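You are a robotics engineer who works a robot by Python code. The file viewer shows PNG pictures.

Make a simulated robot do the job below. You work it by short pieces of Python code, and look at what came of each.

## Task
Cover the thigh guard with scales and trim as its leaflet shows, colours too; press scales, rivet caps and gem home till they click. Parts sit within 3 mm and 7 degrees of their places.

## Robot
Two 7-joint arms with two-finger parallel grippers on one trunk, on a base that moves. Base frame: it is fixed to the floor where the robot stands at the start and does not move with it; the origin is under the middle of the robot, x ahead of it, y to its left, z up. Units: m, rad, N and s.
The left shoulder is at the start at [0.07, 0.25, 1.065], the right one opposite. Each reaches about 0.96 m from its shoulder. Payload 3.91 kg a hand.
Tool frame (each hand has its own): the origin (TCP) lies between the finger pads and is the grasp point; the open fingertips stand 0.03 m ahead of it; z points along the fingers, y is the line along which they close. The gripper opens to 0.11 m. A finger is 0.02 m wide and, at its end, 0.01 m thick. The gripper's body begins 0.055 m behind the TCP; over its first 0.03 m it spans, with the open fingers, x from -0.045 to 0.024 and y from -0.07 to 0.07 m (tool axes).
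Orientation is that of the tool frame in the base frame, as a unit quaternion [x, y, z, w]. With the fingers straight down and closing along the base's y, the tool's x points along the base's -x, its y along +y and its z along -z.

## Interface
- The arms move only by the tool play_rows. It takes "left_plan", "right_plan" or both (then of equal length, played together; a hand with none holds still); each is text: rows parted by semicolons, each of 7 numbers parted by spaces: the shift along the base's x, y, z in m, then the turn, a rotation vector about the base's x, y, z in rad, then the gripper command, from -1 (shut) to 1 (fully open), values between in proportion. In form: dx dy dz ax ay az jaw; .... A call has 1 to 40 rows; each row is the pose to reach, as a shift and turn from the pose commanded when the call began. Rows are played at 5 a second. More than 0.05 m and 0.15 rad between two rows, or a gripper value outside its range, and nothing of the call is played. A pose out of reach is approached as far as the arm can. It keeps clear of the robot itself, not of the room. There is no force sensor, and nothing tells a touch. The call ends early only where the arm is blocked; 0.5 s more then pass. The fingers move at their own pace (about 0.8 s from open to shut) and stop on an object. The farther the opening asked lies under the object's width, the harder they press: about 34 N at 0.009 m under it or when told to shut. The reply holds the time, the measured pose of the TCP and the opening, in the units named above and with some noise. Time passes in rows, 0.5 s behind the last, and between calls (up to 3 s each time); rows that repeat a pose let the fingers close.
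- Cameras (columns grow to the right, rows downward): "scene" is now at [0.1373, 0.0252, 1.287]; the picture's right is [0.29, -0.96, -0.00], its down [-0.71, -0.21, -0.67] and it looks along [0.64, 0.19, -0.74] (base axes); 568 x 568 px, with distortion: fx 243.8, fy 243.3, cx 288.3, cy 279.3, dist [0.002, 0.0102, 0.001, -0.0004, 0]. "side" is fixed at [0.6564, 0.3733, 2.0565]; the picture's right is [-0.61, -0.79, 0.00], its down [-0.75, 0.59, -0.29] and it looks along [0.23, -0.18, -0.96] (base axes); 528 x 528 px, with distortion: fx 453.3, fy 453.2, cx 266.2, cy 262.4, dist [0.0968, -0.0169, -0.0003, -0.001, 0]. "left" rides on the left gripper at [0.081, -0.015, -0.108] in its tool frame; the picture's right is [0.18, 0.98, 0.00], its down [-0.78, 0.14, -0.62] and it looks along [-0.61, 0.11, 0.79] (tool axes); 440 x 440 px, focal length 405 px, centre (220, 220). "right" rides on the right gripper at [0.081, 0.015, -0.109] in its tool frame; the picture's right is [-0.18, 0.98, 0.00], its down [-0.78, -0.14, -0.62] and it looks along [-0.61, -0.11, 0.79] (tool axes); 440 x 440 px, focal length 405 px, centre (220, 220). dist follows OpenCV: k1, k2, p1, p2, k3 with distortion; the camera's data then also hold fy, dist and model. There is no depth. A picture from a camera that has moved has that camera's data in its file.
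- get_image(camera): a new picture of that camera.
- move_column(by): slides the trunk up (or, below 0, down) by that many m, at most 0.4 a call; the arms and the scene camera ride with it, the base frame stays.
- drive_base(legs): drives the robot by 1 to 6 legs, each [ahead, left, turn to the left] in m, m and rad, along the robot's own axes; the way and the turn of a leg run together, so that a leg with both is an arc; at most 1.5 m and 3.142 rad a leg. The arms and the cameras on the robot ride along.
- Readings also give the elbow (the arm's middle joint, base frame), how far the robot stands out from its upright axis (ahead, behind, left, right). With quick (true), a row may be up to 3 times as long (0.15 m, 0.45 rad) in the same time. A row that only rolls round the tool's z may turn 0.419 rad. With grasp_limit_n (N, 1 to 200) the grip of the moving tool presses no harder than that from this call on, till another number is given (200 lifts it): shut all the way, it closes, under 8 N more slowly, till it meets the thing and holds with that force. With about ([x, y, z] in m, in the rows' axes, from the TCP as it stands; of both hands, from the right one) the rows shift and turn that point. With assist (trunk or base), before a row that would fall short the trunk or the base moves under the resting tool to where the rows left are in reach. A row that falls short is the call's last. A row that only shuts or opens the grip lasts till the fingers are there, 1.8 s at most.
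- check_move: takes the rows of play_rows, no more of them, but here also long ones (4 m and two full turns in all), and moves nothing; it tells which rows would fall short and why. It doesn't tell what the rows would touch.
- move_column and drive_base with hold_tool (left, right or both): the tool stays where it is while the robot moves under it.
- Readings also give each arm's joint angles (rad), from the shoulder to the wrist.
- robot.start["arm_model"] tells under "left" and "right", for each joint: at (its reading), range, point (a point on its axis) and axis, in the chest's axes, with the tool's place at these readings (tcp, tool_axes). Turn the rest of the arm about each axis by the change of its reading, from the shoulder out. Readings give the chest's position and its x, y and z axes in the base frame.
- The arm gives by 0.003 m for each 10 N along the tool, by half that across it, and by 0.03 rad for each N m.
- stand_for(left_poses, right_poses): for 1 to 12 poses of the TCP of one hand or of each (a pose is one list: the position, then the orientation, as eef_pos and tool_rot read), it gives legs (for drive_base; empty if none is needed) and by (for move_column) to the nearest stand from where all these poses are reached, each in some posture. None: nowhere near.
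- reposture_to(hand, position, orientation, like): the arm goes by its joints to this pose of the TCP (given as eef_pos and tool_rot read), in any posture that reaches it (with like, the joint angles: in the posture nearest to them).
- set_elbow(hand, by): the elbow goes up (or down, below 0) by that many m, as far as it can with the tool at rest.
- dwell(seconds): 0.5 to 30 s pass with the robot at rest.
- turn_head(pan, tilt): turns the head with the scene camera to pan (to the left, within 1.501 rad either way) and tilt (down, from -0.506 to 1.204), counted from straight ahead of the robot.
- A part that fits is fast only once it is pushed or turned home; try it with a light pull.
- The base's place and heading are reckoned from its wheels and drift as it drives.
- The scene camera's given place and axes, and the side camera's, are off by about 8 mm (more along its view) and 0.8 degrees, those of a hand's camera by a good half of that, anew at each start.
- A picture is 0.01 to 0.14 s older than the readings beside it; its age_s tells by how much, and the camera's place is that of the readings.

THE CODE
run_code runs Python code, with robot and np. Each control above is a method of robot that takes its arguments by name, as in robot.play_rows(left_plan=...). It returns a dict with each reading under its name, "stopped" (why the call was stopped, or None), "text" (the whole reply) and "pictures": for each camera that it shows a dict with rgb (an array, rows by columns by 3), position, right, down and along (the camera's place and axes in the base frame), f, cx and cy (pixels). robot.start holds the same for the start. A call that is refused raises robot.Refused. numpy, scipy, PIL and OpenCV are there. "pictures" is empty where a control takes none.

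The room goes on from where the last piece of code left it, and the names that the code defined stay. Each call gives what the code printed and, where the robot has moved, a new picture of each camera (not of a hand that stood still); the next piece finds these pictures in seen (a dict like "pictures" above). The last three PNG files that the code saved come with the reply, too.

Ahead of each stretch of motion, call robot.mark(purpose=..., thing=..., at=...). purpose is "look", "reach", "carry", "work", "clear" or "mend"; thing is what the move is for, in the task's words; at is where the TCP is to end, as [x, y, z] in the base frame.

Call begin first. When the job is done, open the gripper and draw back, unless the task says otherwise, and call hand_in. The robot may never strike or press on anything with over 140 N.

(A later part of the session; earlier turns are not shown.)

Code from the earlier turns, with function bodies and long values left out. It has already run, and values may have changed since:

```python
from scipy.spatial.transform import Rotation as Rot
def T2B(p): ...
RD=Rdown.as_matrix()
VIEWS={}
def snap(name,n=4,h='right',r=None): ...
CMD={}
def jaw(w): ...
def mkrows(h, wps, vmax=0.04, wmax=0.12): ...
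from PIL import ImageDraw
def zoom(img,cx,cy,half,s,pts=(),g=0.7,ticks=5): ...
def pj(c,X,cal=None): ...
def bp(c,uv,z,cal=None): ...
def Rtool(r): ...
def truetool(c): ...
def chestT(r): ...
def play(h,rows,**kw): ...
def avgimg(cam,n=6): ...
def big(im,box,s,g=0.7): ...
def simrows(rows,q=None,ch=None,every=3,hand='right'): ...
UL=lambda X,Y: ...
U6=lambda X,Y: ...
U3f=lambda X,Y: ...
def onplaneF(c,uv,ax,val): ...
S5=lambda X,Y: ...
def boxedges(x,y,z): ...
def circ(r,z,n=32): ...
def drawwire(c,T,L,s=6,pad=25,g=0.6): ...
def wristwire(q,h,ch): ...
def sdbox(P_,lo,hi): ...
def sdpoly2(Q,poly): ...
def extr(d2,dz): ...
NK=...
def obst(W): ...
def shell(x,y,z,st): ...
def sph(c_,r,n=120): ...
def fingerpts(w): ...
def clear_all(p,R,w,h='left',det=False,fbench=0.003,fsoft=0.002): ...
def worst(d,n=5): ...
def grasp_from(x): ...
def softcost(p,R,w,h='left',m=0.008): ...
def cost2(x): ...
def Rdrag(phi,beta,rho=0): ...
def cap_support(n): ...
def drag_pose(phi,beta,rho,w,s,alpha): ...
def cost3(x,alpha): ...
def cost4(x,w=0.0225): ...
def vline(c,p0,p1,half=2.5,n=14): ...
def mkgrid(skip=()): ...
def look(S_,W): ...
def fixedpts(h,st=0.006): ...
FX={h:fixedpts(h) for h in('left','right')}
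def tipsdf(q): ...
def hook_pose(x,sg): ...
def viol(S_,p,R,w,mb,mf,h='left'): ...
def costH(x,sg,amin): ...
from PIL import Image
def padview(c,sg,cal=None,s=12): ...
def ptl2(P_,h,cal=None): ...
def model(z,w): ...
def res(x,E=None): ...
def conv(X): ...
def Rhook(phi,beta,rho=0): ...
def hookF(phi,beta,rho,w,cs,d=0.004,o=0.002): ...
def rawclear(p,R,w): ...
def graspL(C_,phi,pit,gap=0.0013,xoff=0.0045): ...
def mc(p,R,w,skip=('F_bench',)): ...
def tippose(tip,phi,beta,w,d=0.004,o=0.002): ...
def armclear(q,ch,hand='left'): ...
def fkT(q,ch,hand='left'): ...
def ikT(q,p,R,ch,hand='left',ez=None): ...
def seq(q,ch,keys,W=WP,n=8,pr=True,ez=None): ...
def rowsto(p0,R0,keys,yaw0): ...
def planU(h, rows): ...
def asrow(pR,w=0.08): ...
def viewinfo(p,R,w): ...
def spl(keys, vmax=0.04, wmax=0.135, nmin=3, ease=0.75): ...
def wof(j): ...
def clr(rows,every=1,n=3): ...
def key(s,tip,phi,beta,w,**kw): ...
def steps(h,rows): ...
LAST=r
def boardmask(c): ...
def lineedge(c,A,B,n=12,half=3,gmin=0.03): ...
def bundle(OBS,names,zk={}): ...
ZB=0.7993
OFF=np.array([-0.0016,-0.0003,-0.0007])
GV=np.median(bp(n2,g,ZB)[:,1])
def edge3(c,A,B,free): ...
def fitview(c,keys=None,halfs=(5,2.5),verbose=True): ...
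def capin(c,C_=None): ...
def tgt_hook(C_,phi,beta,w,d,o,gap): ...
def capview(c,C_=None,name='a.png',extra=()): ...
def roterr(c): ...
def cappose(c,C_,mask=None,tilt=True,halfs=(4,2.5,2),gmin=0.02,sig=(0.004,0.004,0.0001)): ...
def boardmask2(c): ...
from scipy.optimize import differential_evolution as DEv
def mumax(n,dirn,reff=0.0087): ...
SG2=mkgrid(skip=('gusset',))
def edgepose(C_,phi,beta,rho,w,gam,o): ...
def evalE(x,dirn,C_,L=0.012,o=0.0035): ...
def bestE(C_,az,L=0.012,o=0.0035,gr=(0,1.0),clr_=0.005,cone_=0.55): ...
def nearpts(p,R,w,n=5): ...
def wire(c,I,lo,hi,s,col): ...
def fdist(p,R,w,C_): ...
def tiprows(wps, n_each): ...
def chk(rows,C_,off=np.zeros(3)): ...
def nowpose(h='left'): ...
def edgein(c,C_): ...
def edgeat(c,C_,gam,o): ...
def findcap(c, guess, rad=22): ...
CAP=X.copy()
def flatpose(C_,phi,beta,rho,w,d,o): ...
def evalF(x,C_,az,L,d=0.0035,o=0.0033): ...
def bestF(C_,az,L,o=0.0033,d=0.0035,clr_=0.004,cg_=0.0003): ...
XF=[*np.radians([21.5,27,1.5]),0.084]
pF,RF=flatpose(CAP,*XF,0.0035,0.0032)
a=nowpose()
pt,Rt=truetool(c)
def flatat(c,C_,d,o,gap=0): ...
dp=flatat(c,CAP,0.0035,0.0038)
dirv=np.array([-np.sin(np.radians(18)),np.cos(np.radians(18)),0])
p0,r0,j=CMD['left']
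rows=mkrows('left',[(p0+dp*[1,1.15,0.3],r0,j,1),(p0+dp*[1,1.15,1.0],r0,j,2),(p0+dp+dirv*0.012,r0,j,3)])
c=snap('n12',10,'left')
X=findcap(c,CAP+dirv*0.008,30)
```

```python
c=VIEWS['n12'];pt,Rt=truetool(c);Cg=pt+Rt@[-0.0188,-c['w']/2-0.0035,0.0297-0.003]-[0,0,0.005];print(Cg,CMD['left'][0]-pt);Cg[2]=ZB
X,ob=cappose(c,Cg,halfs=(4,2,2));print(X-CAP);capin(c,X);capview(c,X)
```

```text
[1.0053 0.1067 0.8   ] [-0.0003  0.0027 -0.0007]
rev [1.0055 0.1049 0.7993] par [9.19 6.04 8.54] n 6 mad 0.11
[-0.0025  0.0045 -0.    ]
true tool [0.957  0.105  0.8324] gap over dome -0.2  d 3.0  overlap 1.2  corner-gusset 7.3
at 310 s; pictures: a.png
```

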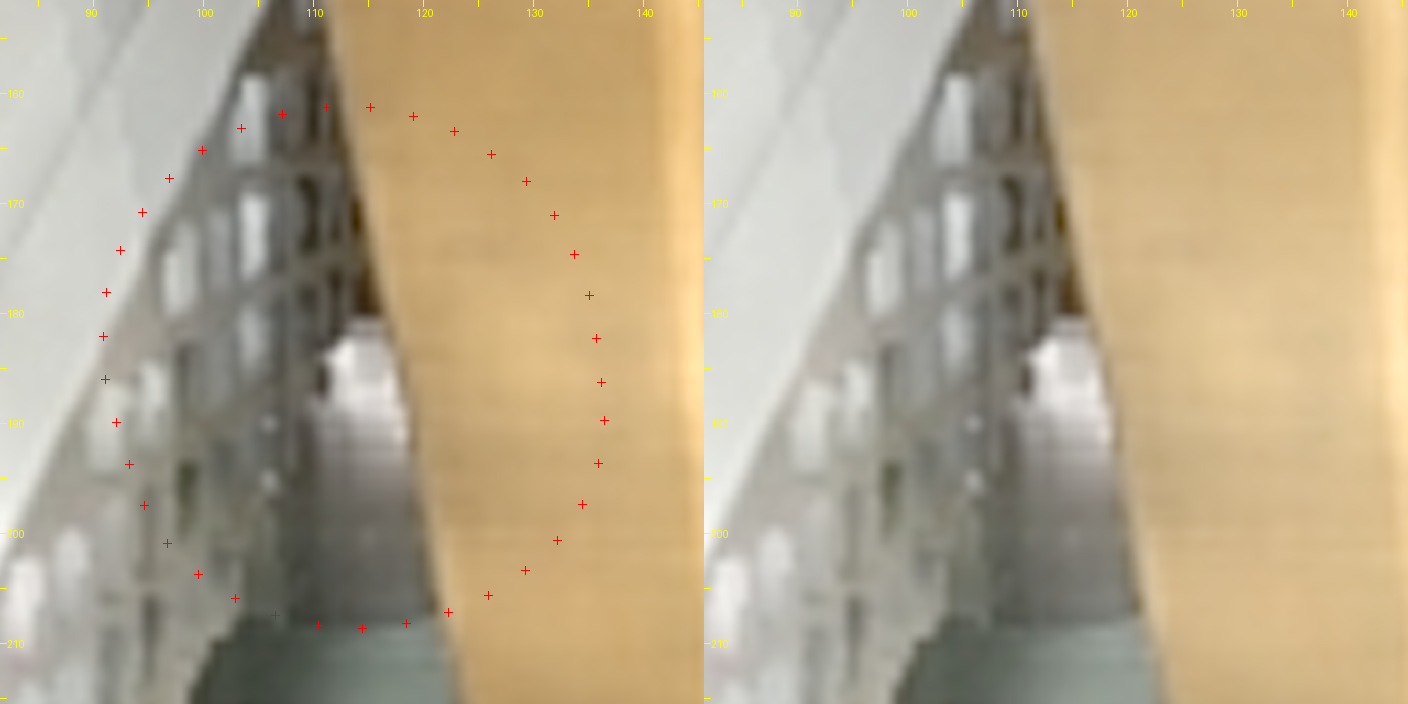

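```python
CAP=X.copy()
# leaflet: real outline from the pictures
c=VIEWS['n12'];print('fold',bp(c,(396,68),0.8007),bp(c,(439,99),0.8007),'edge',bp(c,(345,135),0.8007),'plug',bp(c,(372,192),0.8045))
_obst=obst
def obst(W):
    d=_obst(W);Wt=W+OFF;k=NK
    d['leaf']=np.minimum(extr(sdpoly2(Wt[:,[0,2]],[(0.735,0.79),(0.885,1.066),(0.905,1.066),(0.929,0.79)]),Wt[:,1]-0.012),np.minimum(sdbox(Wt,(0.72,-0.3,0.7),(0.927,0.044,0.802)),extr(sdpoly2(Wt[:,[0,2]],[(0.735,0.79),(0.885,1.066),(0.89,1.06),(0.75,0.79)]),Wt[:,1]-0.05)))
    d['plugs']=np.minimum(sdbox(Wt,(0.853,0.147,0.7),(0.898,0.188,0.811)),sdbox(Wt,(0.57,0.06,0.7),(0.9115,0.125,0.811)))
    d['boxes']=np.minimum(np.minimum(sdbox(Wt,(0.9585,-0.42,0.832),(0.981,0.1075,0.870)),sdbox(Wt,(0.9585,-0.42,0.87),(0.981,0.1005,1.08))),sdbox(Wt,(0.9585,-0.42,0.82),(0.981,0.01,0.89)))
    return d
Image.fromarray(VIEWS['n2']['rgb'][:260,260:]).resize((720,1040),Image.BICUBIC).save('a.png')
print(bp(VIEWS['n2'],[(378,92),(423,123),(439,70)],0.8007))
SG2=mkgrid(skip=('gusset',))
for az in(14,17):
    for L in(0.012,0.024):xF=bestF(CAP,az,L,o=0.004,clr_=0.0035,cg_=0.001)
```

```text
fold [ 0.9116 -0.0396  0.8007] [ 0.8836 -0.0304  0.8007] edge [0.9235 0.0223 0.8007] plug [0.9026 0.0507 0.8045]
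[[ 0.912  -0.0396  0.8007]
 [ 0.8728 -0.0394  0.8007]
 [ 0.8853 -0.0966  0.8007]]
[1.0055 0.1049] L 0.012 phi,beta,rho [20.  35.   3.2] w 0.079 alpha 35.1 naz 14.5 clr 3.0 cg 1.0 | F_gusset 0.9, F_board 2.9, F_plugs 5.1, F_bench 5.8, B_cone 11.0 | F_plugs 2.9, B_cone 3.0, F_board 3.9
[1.0055 0.1049] L 0.024 phi,beta,rho [23.1 36.8  0.1] w 0.081 alpha 36.8 naz 22.9 clr 3.2 cg 1.0 | F_gusset 0.9, F_board 3.1, F_plugs 8.2, B_board 9.0, F_bench 9.4 | F_plugs 3.2, B_cone 3.2, F_board 6.9
[1.0055 0.1049] L 0.012 phi,beta,rho [20.  35.5  1.7] w 0.079 alpha 35.6 naz 17.0 clr 3.5 cg 1.0 | F_gusset 0.9, F_board 3.4, F_plugs 6.8, F_bench 7.6, B_cone 11.3 | F_plugs 3.5, B_cone 3.7, F_board 3.9
[1.0055 0.1049] L 0.024 phi,beta,rho [23.2 35.2  3.6] w 0.077 alpha 35.4 naz 17.0 clr 2.0 cg 1.0 | F_gusset 0.9, F_board 1.7, F_plugs 5.1, F_bench 5.4, B_board 13.2 | F_plugs 2.0, B_cone 2.0, F_board 4.1
at 310 s; pictures: a.png
```

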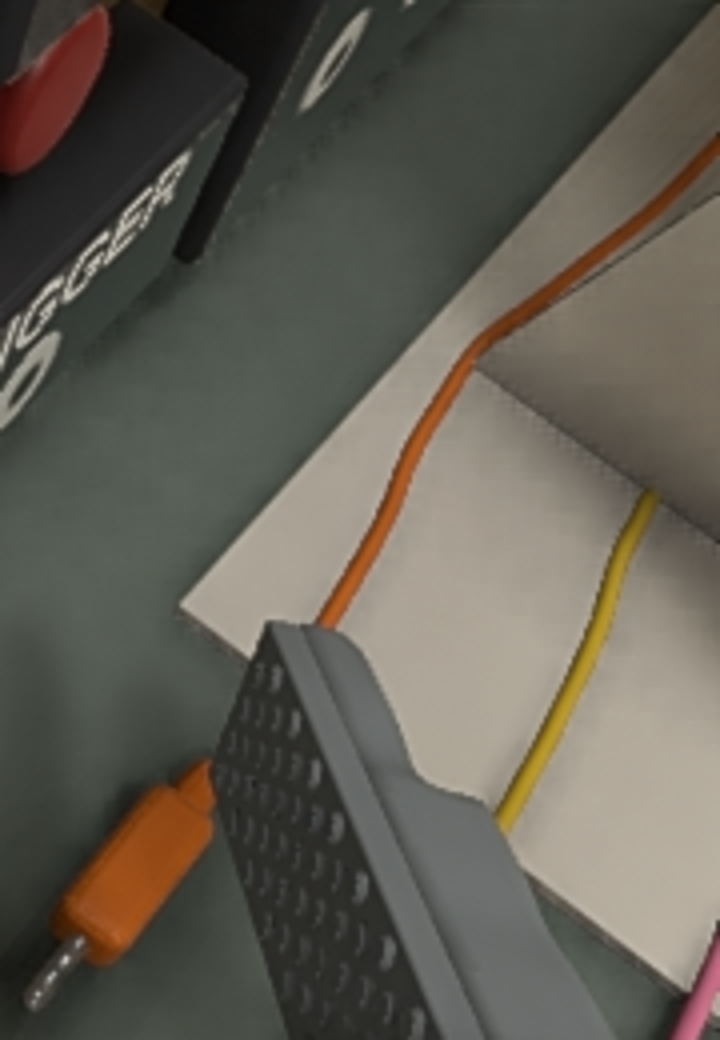

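```python
XF=[*np.radians([20.5,35.5,1.8]),0.079];pF,RF=flatpose(CAP,*XF,0.0035,0.004)
a=nowpose();rows=tiprows([a,(a[0]+[0.0005,-0.002,0.007],a[1],a[2]),(pF+[0,0.002,0.0105],RF,0.079),(pF+[0,0.0,0.0045],RF,0.079)],[2,3,2]);chk(rows,CAP)
r=play('left',rows);c=snap('n13',10,'left');E=fitview(c);print(roterr(c))
X,ob=cappose(c,CAP,halfs=(4,2,2));print(X-CAP);capin(c,X);print(CMD['left'][0]-truetool(c)[0]);capview(c,X)
```

```text
[0.957  0.1067 0.8352] dome 0.9 F_plugs 4.5, F_board 4.6, B_cone 5.7, F_gusset 9.0
[0.9572 0.1057 0.8387] dome 4.6 F_board 4.4, B_cone 6.4, F_plugs 7.4, F_gusset 8.0
[0.9585 0.1044 0.8404] dome 5.5 F_board 4.1, F_gusset 6.3, B_cone 7.6, F_plugs 8.9
[0.9597 0.103  0.8421] dome 6.5 F_board 4.1, F_gusset 4.6, B_cone 9.2, F_plugs 10.5
[0.9609 0.1016 0.8438] dome 7.5 F_gusset 2.9, F_board 3.9, B_cone 11.3, F_plugs 12.1
[0.9609 0.1006 0.8408] dome 5.4 F_gusset 1.9, F_board 3.7, F_plugs 10.1, B_cone 11.9
[0.9609 0.0996 0.8378] dome 3.5 F_gusset 0.9, F_board 3.2, F_plugs 8.7, F_bench 12.0
t 311.6 stopped None T [0.9596 0.1019 0.8384] w 0.0785 elbow [0.578 0.375 1.075] q [ 0.78  0.94 -1.13  1.32  2.2  -0.74  1.72] chest z 1.2487
n13 tool [0.9582 0.1017 0.8386] rot [-0.9203  0.6105  1.7326] cmd-meas [ 2.7695 -2.0606 -0.7792] [0.0079 0.0015 0.0008]
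dv [ 1.58 -1.2  -0.25  0.38  0.65  5.14] {'bk': (5, 0.09), 'gus': (14, 0.33), 'leaf': (14, -0.1), 'bxb': (13, -0.64), 'bxt': (14, -0.19), 'bxv': (14, 0.03), 'bxl': (14, 0.19), 'bf': (14, -0.1)}
[-3.3 -5.2  3. ]
rev [1.0053 0.1058 0.7993] par [9.19 6.04 8.54] n 5 mad 0.03
[-0.0001  0.0009 -0.    ]
true tool [0.9599 0.1005 0.8383] gap over dome 3.9  d 4.3  overlap 0.7  corner-gusset 2.6
[ 0.001  -0.0009 -0.0005]
at 312 s; pictures: scene, left, side, a.png
```

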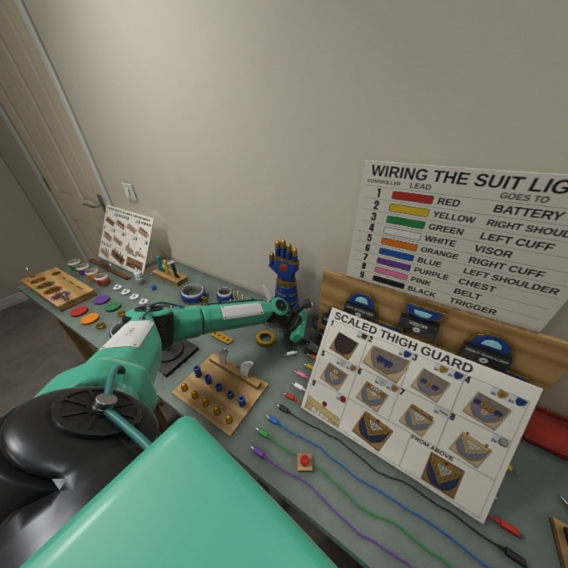

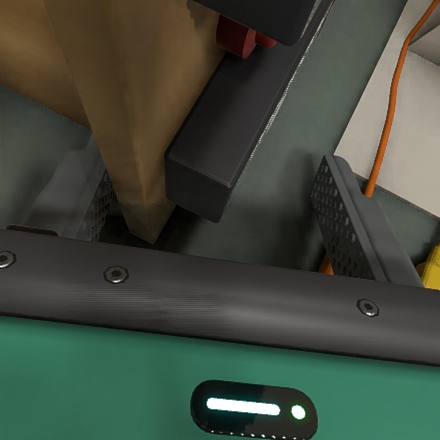

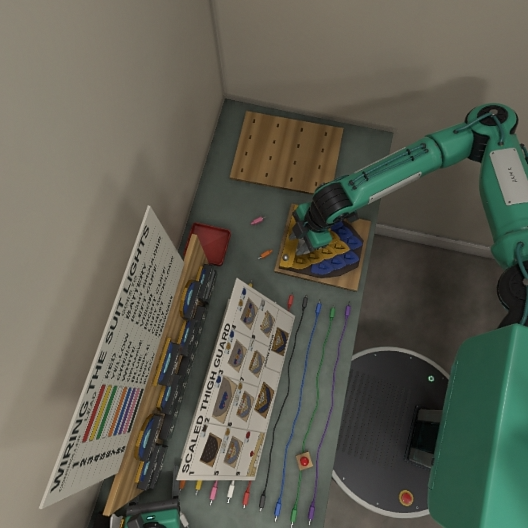

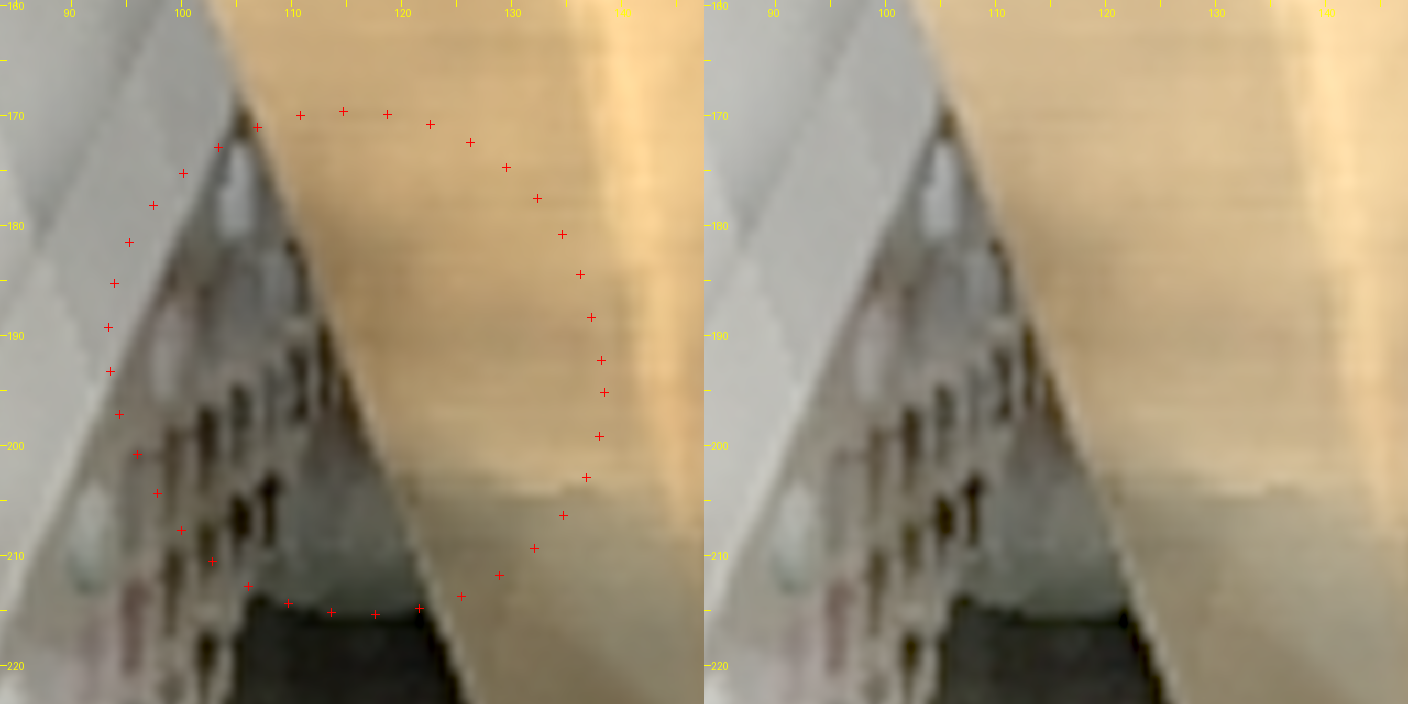

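```python
CAP=X.copy();c=VIEWS['n13'];pt,Rt=truetool(c);p0,r0,j=CMD['left'];w=c['w']
dp=flatat(c,CAP,0.004,0.0054);print(np.round(dp*1000,1),'cg',(pt+dp+Rt@[0.0098,-w/2,0.0297])[1]-GV)
Rc_=Rtool(r0);qc=np.array([-0.0188,-w/2-0.004,0.0297-0.0054]);Cc=p0+dp+Rc_@qc
def stroke(Cc,Rc_,qc,path,j):
    # path: (du,dv,dphi) of the cap from where it is; the hand turns about the cap's axis
    out=[]
    for du,dv_,df in path:
        R=Rot.from_euler('z',np.radians(df)).as_matrix()@Rc_;out.append((Cc+[du,dv_,0]-R@qc,Rot.from_matrix(R@RD.T),j))
    return out
rows=mkrows('left',[(p0+dp*[1,1.1,0.35],r0,j,1),(p0+dp*[1,1.1,1.0],r0,j,2)])+stroke(Cc,Rc_,qc,[(-0.001,0.004,0.5),(-0.0023,0.009,2),(-0.0038,0.0145,4.5),(-0.0062,0.020,7.5),(-0.009,0.025,10)],j);chk(rows,CAP,pt-p0)
r=play('left',rows);c=snap('n14',10,'left');E=fitview(c);print(roterr(c))
def undercap(c):
    pt,Rt=truetool(c);Cg=pt+Rt@[-0.0188,-c['w']/2-0.0035,0.0297-0.004]-[0,0,0.005];Cg[2]=ZB;return Cg
try:
    X,ob=cappose(c,undercap(c),halfs=(6,3,2));print(X-CAP);capin(c,X);print(CMD['left'][0]-truetool(c)[0]);capview(c,X)
except Exception as e:print(e)
```

```text
[ 0.9 -1.3 -5.9] cg 0.0009273705574101704
[0.9619 0.0982 0.8357] dome 3.0 F_gusset 0.4, F_board 3.0, F_plugs 7.9, F_bench 10.4
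[0.9619 0.0982 0.8338] dome 1.4 F_gusset 0.4, F_board 3.0, F_plugs 7.0, F_bench 8.5
[0.9619 0.0982 0.8319] dome -0.1 F_gusset 0.4, F_board 3.0, F_plugs 6.2, F_bench 6.6
[0.9609 0.1019 0.8319] dome -2.6 F_board 3.3, F_gusset 4.6, F_plugs 5.6, F_bench 6.6
[0.9598 0.1057 0.8319] dome -5.3 F_board 3.8, F_plugs 5.2, F_bench 6.6, B_cone 8.8
[0.9587 0.1093 0.8319] dome -3.0 F_board 4.5, F_plugs 5.2, F_bench 6.6, B_cone 9.4
[0.9569 0.1125 0.8319] dome 1.8 F_board 4.7, F_plugs 4.8, F_bench 6.6, B_cone 12.4
[0.9546 0.1157 0.8319] dome 6.3 F_plugs 4.2, F_board 4.9, F_bench 6.6, B_cone 16.0
t 313.6 stopped None T [0.952  0.117  0.8321] w 0.0781 elbow [0.56  0.395 1.086] q [ 0.75  1.01 -1.18  1.41  2.19 -0.54  1.85] chest z 1.245
n14 tool [0.952  0.1184 0.8324] rot [-0.9915  0.5445  1.8854] cmd-meas [ 2.5959 -2.7546 -0.5216] [0.0014 0.001  0.0029]
dv [ 0.44 -1.94 -0.05 -0.2   0.63  2.26] {'bk': (12, 0.38), 'gus': (14, 0.11), 'leaf': (14, 0.2), 'bxb': (14, -0.4), 'bxt': (14, -0.11), 'bxv': (14, 0.21), 'bxl': (14, -0.15), 'bf': (14, -0.27)}
[ 0.2 -2.5 -1.6]
rev [0.9975 0.129  0.7993] par [9.19 6.04 8.54] n 17 mad 0.82
[-0.0078  0.0232  0.    ]
true tool [0.9525 0.1165 0.8324] gap over dome -1.5  d 5.5  overlap 3.5  corner-gusset 26.5
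[ 0.0021 -0.0008 -0.0005]
at 314 s; pictures: scene, left, side, a.png
```

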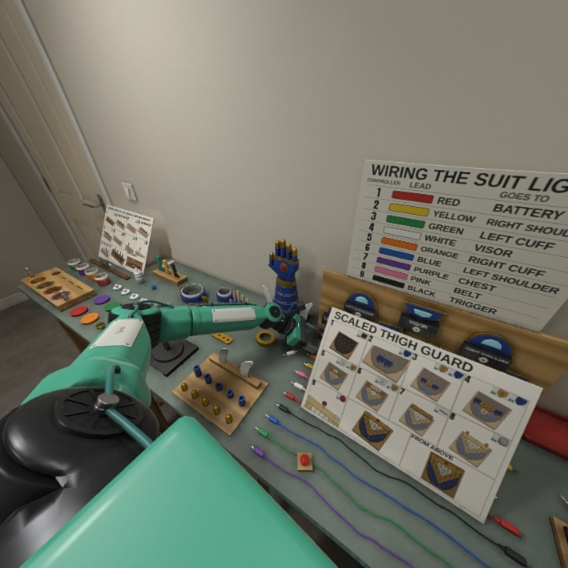

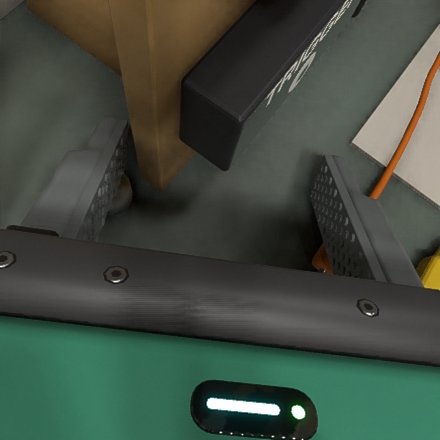

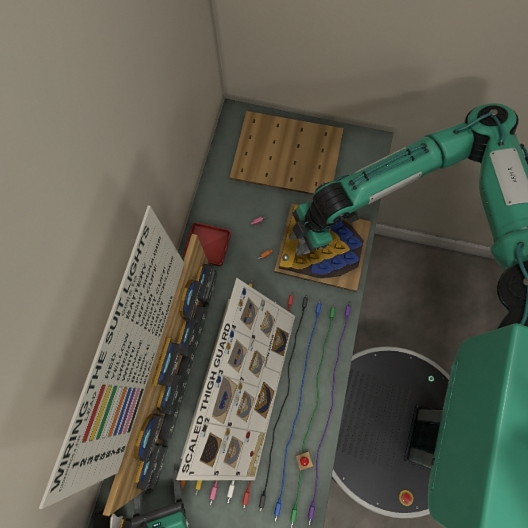

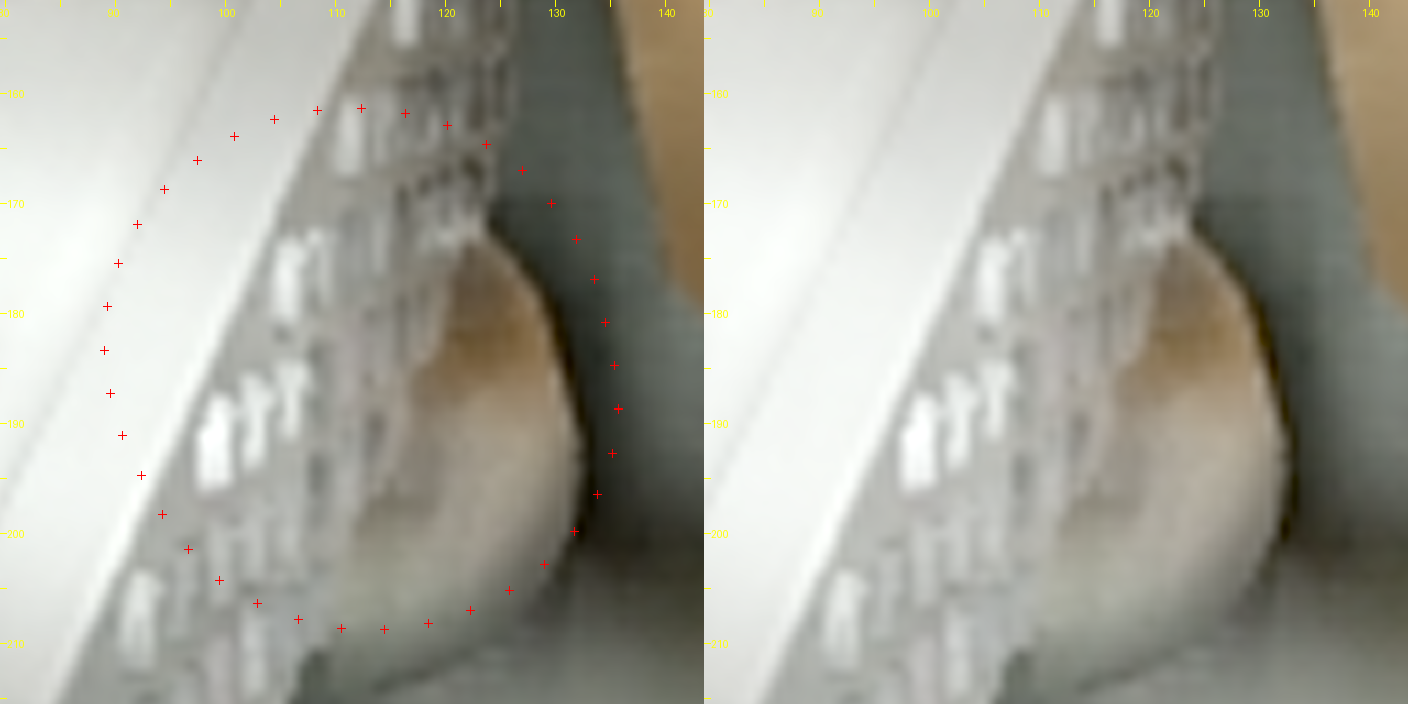

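```python
c=VIEWS['n14'];X=bp(c,(109.5,191),ZB+0.006);X[2]=ZB
X,ob=cappose(c,X,halfs=(3,2,2));capin(c,X);capview(c,X);CAP=X.copy()
pt,Rt=truetool(c);p0,r0,j=CMD['left'];w=c['w'];Rc_=Rtool(r0);qc=Rt.T@(CAP+[0,0,0.005]-pt);Cc=p0+Rc_@qc
for tgt,df in[((0.99,0.139),12),((0.98,0.144),24),((0.97,0.147),34),((0.96,0.148),42)]:
    for w_ in(0.078,0.06,0.045):
        R=Rot.from_euler('z',np.radians(df)).as_matrix()@Rt;p=np.r_[tgt,ZB+0.005]-R@(qc+[0,(w-w_)/2,0]);print(tgt,df+30.5,w_,worst(rawclear(p-OFF,R,w_),5))
```

```text
rev [0.9971 0.1318 0.7993] par [9.19 6.04 8.54] n 23 mad 0.15
true tool [0.9525 0.1165 0.8324] gap over dome 0.1  d 6.5  overlap 5.7  corner-gusset 26.5
(0.99, 0.139) 42.5 0.078 F_board 4.8, F_plugs 6.3, F_bench 6.5, B_plugs 16.2, F_boxes 20.5
(0.99, 0.139) 42.5 0.06 F_board 4.8, F_bench 7.0, F_boxes 9.7, F_plugs 14.2, B_plugs 16.5
(0.99, 0.139) 42.5 0.045 F_boxes 1.5, F_board 4.8, F_bench 7.4, B_plugs 17.7, B_cone 20.2
(0.98, 0.144) 54.5 0.078 F_bench 6.5, F_plugs 7.5, F_board 7.6, F_boxes 15.4, B_plugs 16.4
(0.98, 0.144) 54.5 0.06 F_bench 7.0, F_board 7.6, F_boxes 7.8, F_plugs 14.9, B_plugs 16.5
(0.98, 0.144) 54.5 0.045 F_boxes 2.1, F_bench 7.4, F_board 7.6, B_plugs 16.7, F_plugs 21.0
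(0.97, 0.147) 64.5 0.078 F_bench 6.5, F_plugs 10.3, F_boxes 12.2, F_board 13.1, B_plugs 16.5
(0.97, 0.147) 64.5 0.06 F_bench 7.0, F_boxes 7.0, F_board 13.1, F_plugs 15.4, B_plugs 16.8
(0.97, 0.147) 64.5 0.045 F_boxes 3.2, F_bench 7.4, F_board 13.1, B_plugs 16.8, F_plugs 19.9
(0.96, 0.148) 72.5 0.078 F_bench 6.5, F_boxes 11.0, F_plugs 11.8, B_plugs 16.2, F_leaf 16.4
(0.96, 0.148) 72.5 0.06 F_bench 7.0, F_boxes 7.2, F_plugs 15.3, B_plugs 16.5, F_board 16.7
(0.96, 0.148) 72.5 0.045 F_boxes 3.9, F_bench 7.4, F_board 16.7, B_plugs 17.2, F_plugs 18.5
at 314 s; pictures: a.png
```

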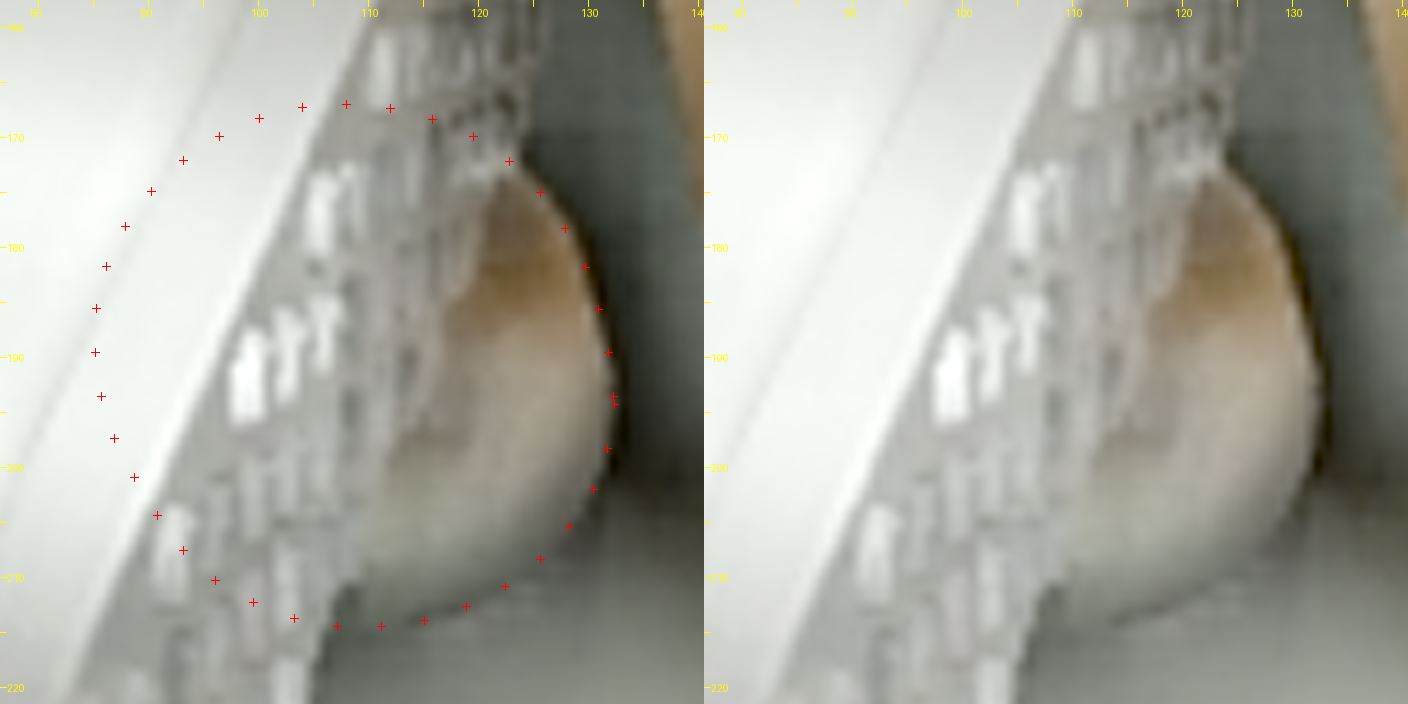

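```python
ch=chestT(LAST);qn=np.array(LAST['left_joint angles'])
def curve(C0,d0,o0,ang0,ang1,L,n,w,ramp=0.5):
    C_=np.array(C0,float);out=[]
    for k in range(1,n+1):
        s_=min(1,k/n/ramp);ang=np.radians(np.array(ang0)+s_*(np.array(ang1)-ang0));R=Rhook(*ang);nh=-R[:2,0]/np.linalg.norm(R[:2,0])
        C_[:2]+=nh*L/n;d=d0+0.009*(ang[2]-np.radians(ang0[2]));o=o0-0.009*(ang[1]-np.radians(ang0[1]))
        p,R=flatpose(C_,*ang,w,d,o);out.append((p,R,C_.copy()))
    return out
for ang1,L in(((38,35.5,-18),0.042),((36,35.5,-22),0.040),((42,37,-15),0.042)):
    cv_=curve(CAP,0.0065,0.0055,(30.5,35.5,1.8),ang1,L,7,0.078);q=qn.copy();print(ang1)
    for p,R,C_ in cv_:
        q,e=ikT(q,p,R,ch);print('  ',np.round(C_[:2],4),np.round(q[4:],2),worst(rawclear(p-OFF,R,0.078),4))
print('grasp map')
for C_ in[(0.97,0.148),(0.965,0.148),(0.96,0.148),(0.96,0.153),(0.955,0.15)]:
    for pit in(0.5,0.65):
        row=[]
        for f in(25,35,45,55):
            p,R=graspL(np.r_[C_,ZB]-OFF,np.radians(f),pit);m_,d=mc(p,R,0.030);q2,e=ikT(q,p+OFF,R,ch);row.append('%d: %.1f %s q7 %.2f'%(f,m_*1000,min((k for k in d if k!='F_bench'),key=d.get),q2[6]))
        print(C_,pit,' | '.join(row))
```

```text
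(38, 35.5, -18)
   [0.9933 0.1365] [ 2.18 -0.5   2.  ] F_board 6.1, F_bench 8.9, F_plugs 10.1, B_cone 20.1
   [0.9886 0.1403] [ 2.18 -0.45  2.14] F_bench 8.7, F_board 9.0, F_boxes 16.4, F_plugs 16.9
   [0.9833 0.1431] [ 2.17 -0.4   2.29] F_bench 8.2, F_board 12.3, F_boxes 12.3, B_cone 22.3
   [0.9778 0.1454] [ 2.17 -0.37  2.36] F_bench 7.8, F_boxes 13.1, F_board 14.5, B_cone 23.9
   [0.9722 0.1477] [ 2.17 -0.36  2.35] F_bench 7.8, F_board 16.6, F_boxes 18.6, F_plugs 22.8
   [0.9667 0.1501] [ 2.17 -0.36  2.35] F_bench 7.8, F_board 18.9, F_plugs 20.2, F_gbase 21.7
   [0.9612 0.1524] [ 2.18 -0.35  2.34] F_bench 7.8, F_plugs 18.2, F_gbase 20.2, F_board 21.3
(36, 35.5, -22)
   [0.9933 0.1362] [ 2.19 -0.51  2.  ] F_board 6.3, F_bench 8.9, F_plugs 11.3, B_cone 19.2
   [0.9887 0.1396] [ 2.2  -0.48  2.15] F_bench 8.6, F_board 9.3, F_boxes 14.9, B_cone 18.9
   [0.9836 0.142 ] [ 2.2  -0.44  2.3 ] F_bench 7.8, F_boxes 9.9, F_board 12.7, B_cone 17.8
   [0.9782 0.1438] [ 2.2  -0.42  2.37] F_bench 7.2, F_boxes 10.0, F_board 14.6, B_cone 19.1
   [0.9728 0.1457] [ 2.21 -0.41  2.37] F_bench 7.2, F_boxes 15.4, F_board 15.8, B_cone 22.0
   [0.9674 0.1476] [ 2.21 -0.4   2.36] F_bench 7.2, F_board 17.7, F_boxes 20.8, F_gbase 21.8
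   [0.962  0.1495] [ 2.21 -0.4   2.36] F_bench 7.2, F_board 19.5, F_gbase 20.6, F_plugs 22.9
(42, 37, -15)
   [0.9933 0.1365] [ 2.16 -0.47  2.02] F_board 6.0, F_bench 8.8, F_plugs 9.8, F_boxes 20.5
   [0.9887 0.1404] [ 2.12 -0.4   2.21] F_bench 8.7, F_board 8.8, F_boxes 15.4, F_plugs 16.1
   [0.9835 0.1433] [ 2.06 -0.32  2.42] F_bench 8.5, F_boxes 10.7, F_board 12.0, F_plugs 22.8
   [0.978  0.1457] [ 2.02 -0.28  2.53] F_bench 8.2, F_boxes 11.1, F_board 14.3, F_plugs 24.3
   [0.9725 0.1482] [ 2.02 -0.27  2.53] F_bench 8.2, F_board 16.5, F_boxes 16.6, F_plugs 20.7
   [0.967  0.1506] [ 2.02 -0.26  2.53] F_bench 8.2, F_plugs 17.8, F_board 19.0, F_boxes 22.1
   [0.9615 0.1531] [ 2.03 -0.26  2.52] F_bench 8.2, F_plugs 15.5, F_board 21.5, F_gbase 21.7
grasp map
(0.97, 0.148) 0.5 25: -16.6 B_cone q7 2.25 | 35: -6.2 B_cone q7 2.52 | 45: 2.8 B_cone q7 2.84 | 55: 10.9 B_cone q7 2.77
(0.97, 0.148) 0.65 25: -20.1 B_cone q7 2.07 | 35: -8.3 B_cone q7 2.34 | 45: 2.7 B_cone q7 2.71 | 55: 11.2 B_cone q7 2.76
(0.965, 0.148) 0.5 25: -12.8 B_cone q7 2.26 | 35: -2.7 B_cone q7 2.53 | 45: 6.5 B_cone q7 2.85 | 55: 13.1 B_board q7 2.78
(0.965, 0.148) 0.65 25: -15.9 B_cone q7 2.08 | 35: -4.4 B_cone q7 2.35 | 45: 6.5 B_cone q7 2.72 | 55: 11.9 F_gbase q7 2.96
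(0.96, 0.148) 0.5 25: -8.7 B_cone q7 2.27 | 35: 0.8 B_cone q7 2.54 | 45: 8.5 B_board q7 2.87 | 55: 13.1 B_board q7 2.78
(0.96, 0.148) 0.65 25: -11.6 B_cone q7 2.08 | 35: -0.3 B_cone q7 2.36 | 45: 10.2 B_cone q7 2.74 | 55: 11.9 F_gbase q7 2.76
(0.96, 0.153) 0.5 25: -11.6 B_cone q7 2.26 | 35: -2.5 B_cone q7 2.53 | 45: 6.8 B_cone q7 2.85 | 55: 9.4 F_gbase q7 2.77
(0.96, 0.153) 0.65 25: -14.3 B_cone q7 2.07 | 35: -3.1 B_cone q7 2.34 | 45: 6.9 B_cone q7 2.71 | 55: 7.4 F_gbase q7 2.75
(0.955, 0.15) 0.5 25: -5.8 B_cone q7 2.27 | 35: 3.2 B_cone q7 2.55 | 45: 10.6 B_board q7 2.87 | 55: 11.9 F_gbase q7 2.78
(0.955, 0.15) 0.65 25: -8.5 B_cone q7 2.09 | 35: 2.6 B_cone q7 2.36 | 45: 11.0 F_gbase q7 2.74 | 55: 10.0 F_gbase q7 2.76
at 314 s; pictures: none, as the robot has not moved
```

```python
cv_=curve(CAP,0.0065,0.0055,(30.5,35.5,1.8),(36,35.5,-25),0.047,8,0.078,ramp=0.6)
p_,R_=flatpose(CAP,*np.radians([30.5,35.5,1.8]),0.078,0.0065,0.0055);off=np.array([0.0012,-0.0003,-0.0003]);print(p_,p0,pt)
rows=[(p+off,Rot.from_matrix(R@RD.T),j) for p,R,C_ in cv_];print(steps('left',rows),cv_[-1][2]);chk(rows,CAP,-off)
robot.mark(purpose='work',thing='rivet cap',at=[float(x) for x in T2B(rows[-1][0])])
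r=play('left',rows);c=snap('n15',10,'left');print(roterr(c))
try:
    E=fitview(c);X,ob=cappose(c,undercap(c),halfs=(7,4,2));print(X-CAP);capin(c,X);print(CMD['left'][0]-truetool(c)[0]);capview(c,X)
except Exception as e:print(e)
```

```text
[0.9526 0.1166 0.8324] [0.9546 0.1157 0.8319] [0.9525 0.1165 0.8324]
(8, np.float64(0.00587499999999995), 0.11026839289775775) [0.9559 0.1518 0.7993]
[0.9541 0.1194 0.8356] dome -3.6 F_board 6.4, F_bench 8.9, F_plugs 8.9, B_cone 18.4
[0.954  0.1222 0.8388] dome -5.2 F_bench 8.7, F_board 9.1, F_plugs 15.4, F_boxes 18.9
[0.9534 0.1248 0.8417] dome -1.3 F_bench 8.2, F_board 12.1, F_boxes 15.9, B_cone 17.8
[0.9525 0.1271 0.8443] dome 2.8 F_bench 7.3, F_boxes 12.9, F_board 15.6, B_cone 17.7
[0.9505 0.1291 0.846 ] dome 6.7 F_bench 6.5, F_boxes 11.7, B_cone 18.8, F_board 19.0
[0.9449 0.1307 0.846 ] dome 10.4 F_bench 6.5, F_boxes 17.4, F_gbase 19.6, F_board 20.5
[0.9392 0.1322 0.846 ] dome 14.1 F_bench 6.5, F_gbase 18.6, F_board 22.1, F_boxes 23.0
[0.9335 0.1338 0.846 ] dome 17.9 F_bench 6.5, F_gbase 17.6, F_board 24.0, F_plugs 24.8
t 315.6 stopped None T [0.933  0.1344 0.8477] w 0.078 elbow [0.544 0.419 1.116] q [ 0.8   1.12 -1.29  1.54  2.21 -0.38  2.4 ] chest z 1.2451
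n15 tool [0.9326 0.1339 0.8474] rot [-0.9883  0.7955  2.3684] cmd-meas [ 0.927  -0.0843 -1.392 ] [0.0125 0.0089 0.0088]
[  3.4 -12.9  -0.8]
dv [ 1.84 -1.03  0.11 -0.31  0.61  0.81] {'bk': (12, -0.07), 'leaf': (10, 0.23), 'bxb': (14, 0.05), 'bxt': (14, 0.01), 'bxv': (14, 0.05), 'bxl': (14, 0.17), 'bf': (14, -0.33)}
matmul: Input operand 1 has a mismatch in its core dimension 0, with gufunc signature (n?,k),(k,m?)->(n?,m?) (size 0 is different from 2)
at 316 s; pictures: scene, left, side
```

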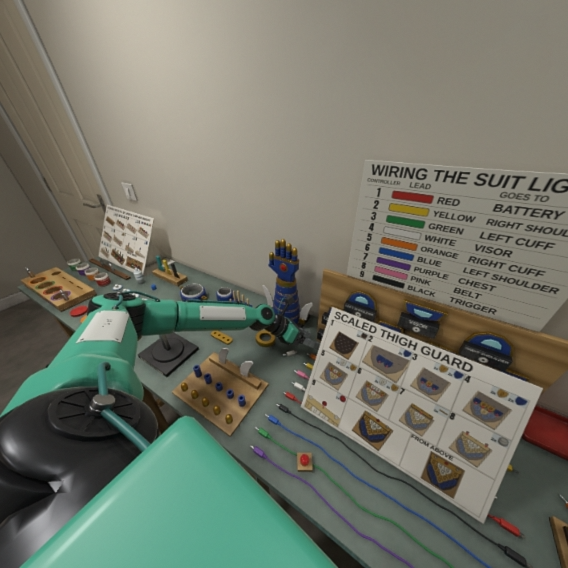

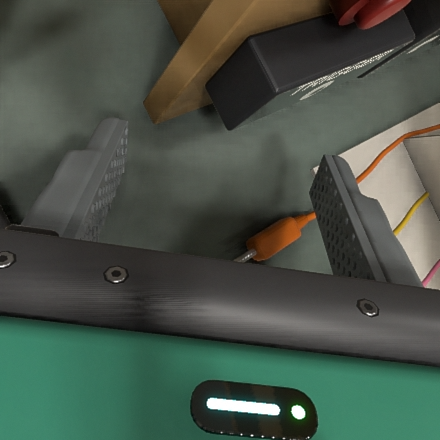

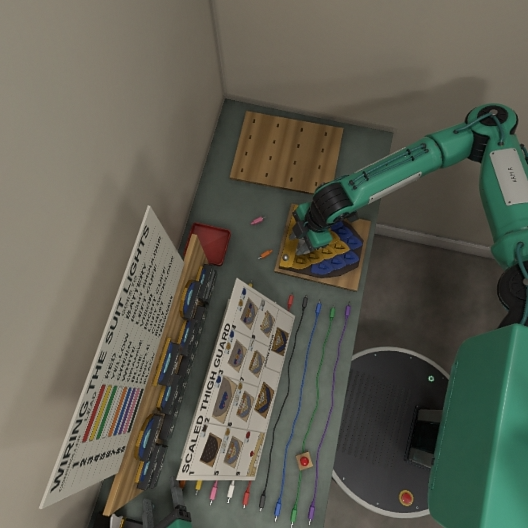

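```python
c=VIEWS['n15'];sc=avgimg('scene',10)
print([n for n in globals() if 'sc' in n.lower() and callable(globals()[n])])
I=big(c['rgb'],(0,60,220,260),5,g=0.55);d=ImageDraw.Draw(I)
for u in np.arange(0.94,1.02,0.01):
    for v in np.arange(0.12,0.2,0.01):
        x,y=(pj(c,[u,v,ZB+0.006])[0]-[0,60]+0.5)*5;d.ellipse([x-2,y-2,x+2,y+2],fill='yellow');d.text((x+3,y),'%d,%d'%(round(u*100),round(v*100)),fill='yellow')
I.save('a.png');zoom(sc['rgbf'],303,338,32,14,g=0.6).save('b.png')
```

```text
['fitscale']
at 316 s; pictures: a.png, b.png
```

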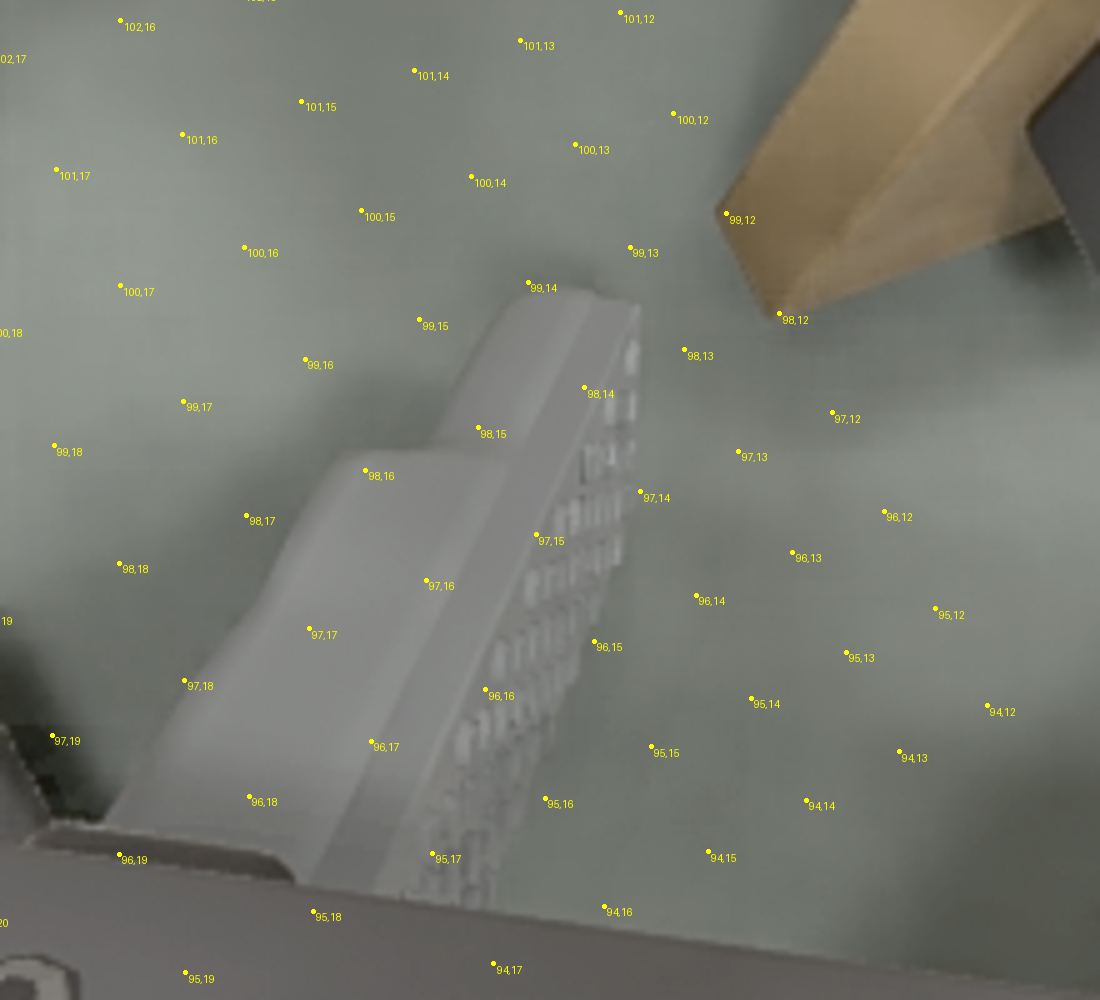

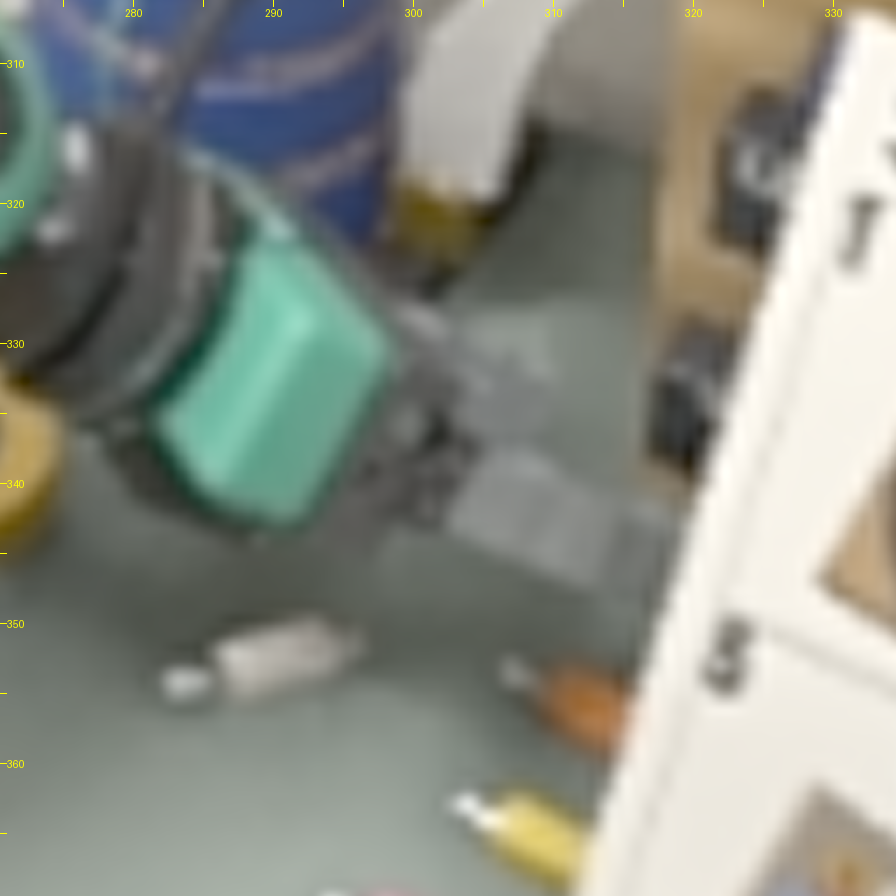

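```python
def toolrows(wps,n_each,dw=0.0):
    rows=[]
    for (pa,Ra,wa),(pb,Rb,wb),n in zip(wps,wps[1:],n_each):
        ta,tb=pa+0.03*Ra[:,2],pb+0.03*Rb[:,2];d=Rot.from_matrix(Rb@Ra.T).as_rotvec()
        for s_ in np.arange(1,n+1)/n:
            R=Rot.from_rotvec(s_*d).as_matrix()@Ra;rows.append((ta+s_*(tb-ta)-0.03*R[:,2],Rot.from_matrix(R@RD.T),jaw(wa+s_*(wb-wa))))
    return rows
a=(CMD['left'][0].copy(),Rtool(CMD['left'][1]),wof(CMD['left'][2]))
pg,Rg=graspL(np.array([0.95,0.153,ZB]),np.radians(46),0.68)
rows=toolrows([a,(a[0]+[-0.002,0,0.014],a[1],0.074),(pg+[0,0,0.032],Rg,0.056)],[1,5]);print(steps('left',rows));chk(rows,np.array([0.966,0.162,ZB]));simrows(rows,hand='left',every=2)
robot.mark(purpose='reach',thing='rivet cap',at=[float(x) for x in T2B(pg)])
r=play('left',rows);c=snap('n16',10,'left');print(roterr(c))
Image.fromarray(c['rgb']).resize((1100,1100),Image.BICUBIC).save('a.png')
```

```text
(6, np.float64(0.014142135623730963), 0.08673516536209577)
[0.9315 0.1338 0.86  ] dome 9.7 F_bench 20.9, F_board 22.7, F_boxes 28.2, F_gbase 29.6
[0.9331 0.1399 0.8606] dome 9.4 F_bench 23.9, F_boxes 26.8, B_cone 27.4, F_board 27.8
[0.9347 0.146  0.8611] dome 12.1 B_cone 24.3, F_boxes 25.3, F_bench 26.8, F_gbase 28.5
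[0.9362 0.1519 0.8615] dome 15.5 B_cone 21.8, F_boxes 23.6, F_gbase 26.7, F_plugs 28.8
[0.9377 0.1578 0.8618] dome 18.6 B_cone 19.8, F_boxes 23.7, F_gbase 24.5, F_plugs 26.5
[0.9391 0.1635 0.862 ] dome 22.5 B_cone 18.2, F_gbase 23.3, F_plugs 24.8, F_boxes 26.5
1 [0.932 0.134 0.86 ] e 0.0000 [ 0.84  1.13 -1.31  1.55  2.19 -0.4   2.45] elbow [0.543 0.419 1.124]
3 [0.935 0.146 0.861] e 0.0000 [ 0.98  1.14 -1.46  1.57  1.96 -0.41  2.6 ] elbow [0.554 0.42  1.145]
5 [0.938 0.158 0.862] e 0.0000 [ 1.08  1.15 -1.56  1.59  1.71 -0.45  2.74] elbow [0.562 0.42  1.161]
6 [0.939 0.164 0.862] e 0.0000 [ 1.12  1.15 -1.6   1.6   1.59 -0.48  2.8 ] elbow [0.565 0.419 1.166]
t 317.1 stopped None T [0.9364 0.1657 0.8617] w 0.0561 elbow [0.557 0.421 1.17 ] q [ 1.13  1.16 -1.6   1.62  1.57 -0.48  2.82] chest z 1.2467
n16 tool [0.9367 0.1651 0.8622] rot [-0.7961  0.3198  2.2587] cmd-meas [ 2.3544 -1.5388 -0.2004] [-0.0036  0.0033  0.002 ]
[ 3.8  0.7 -2.5]
at 317 s; pictures: scene, left, side, a.png
```

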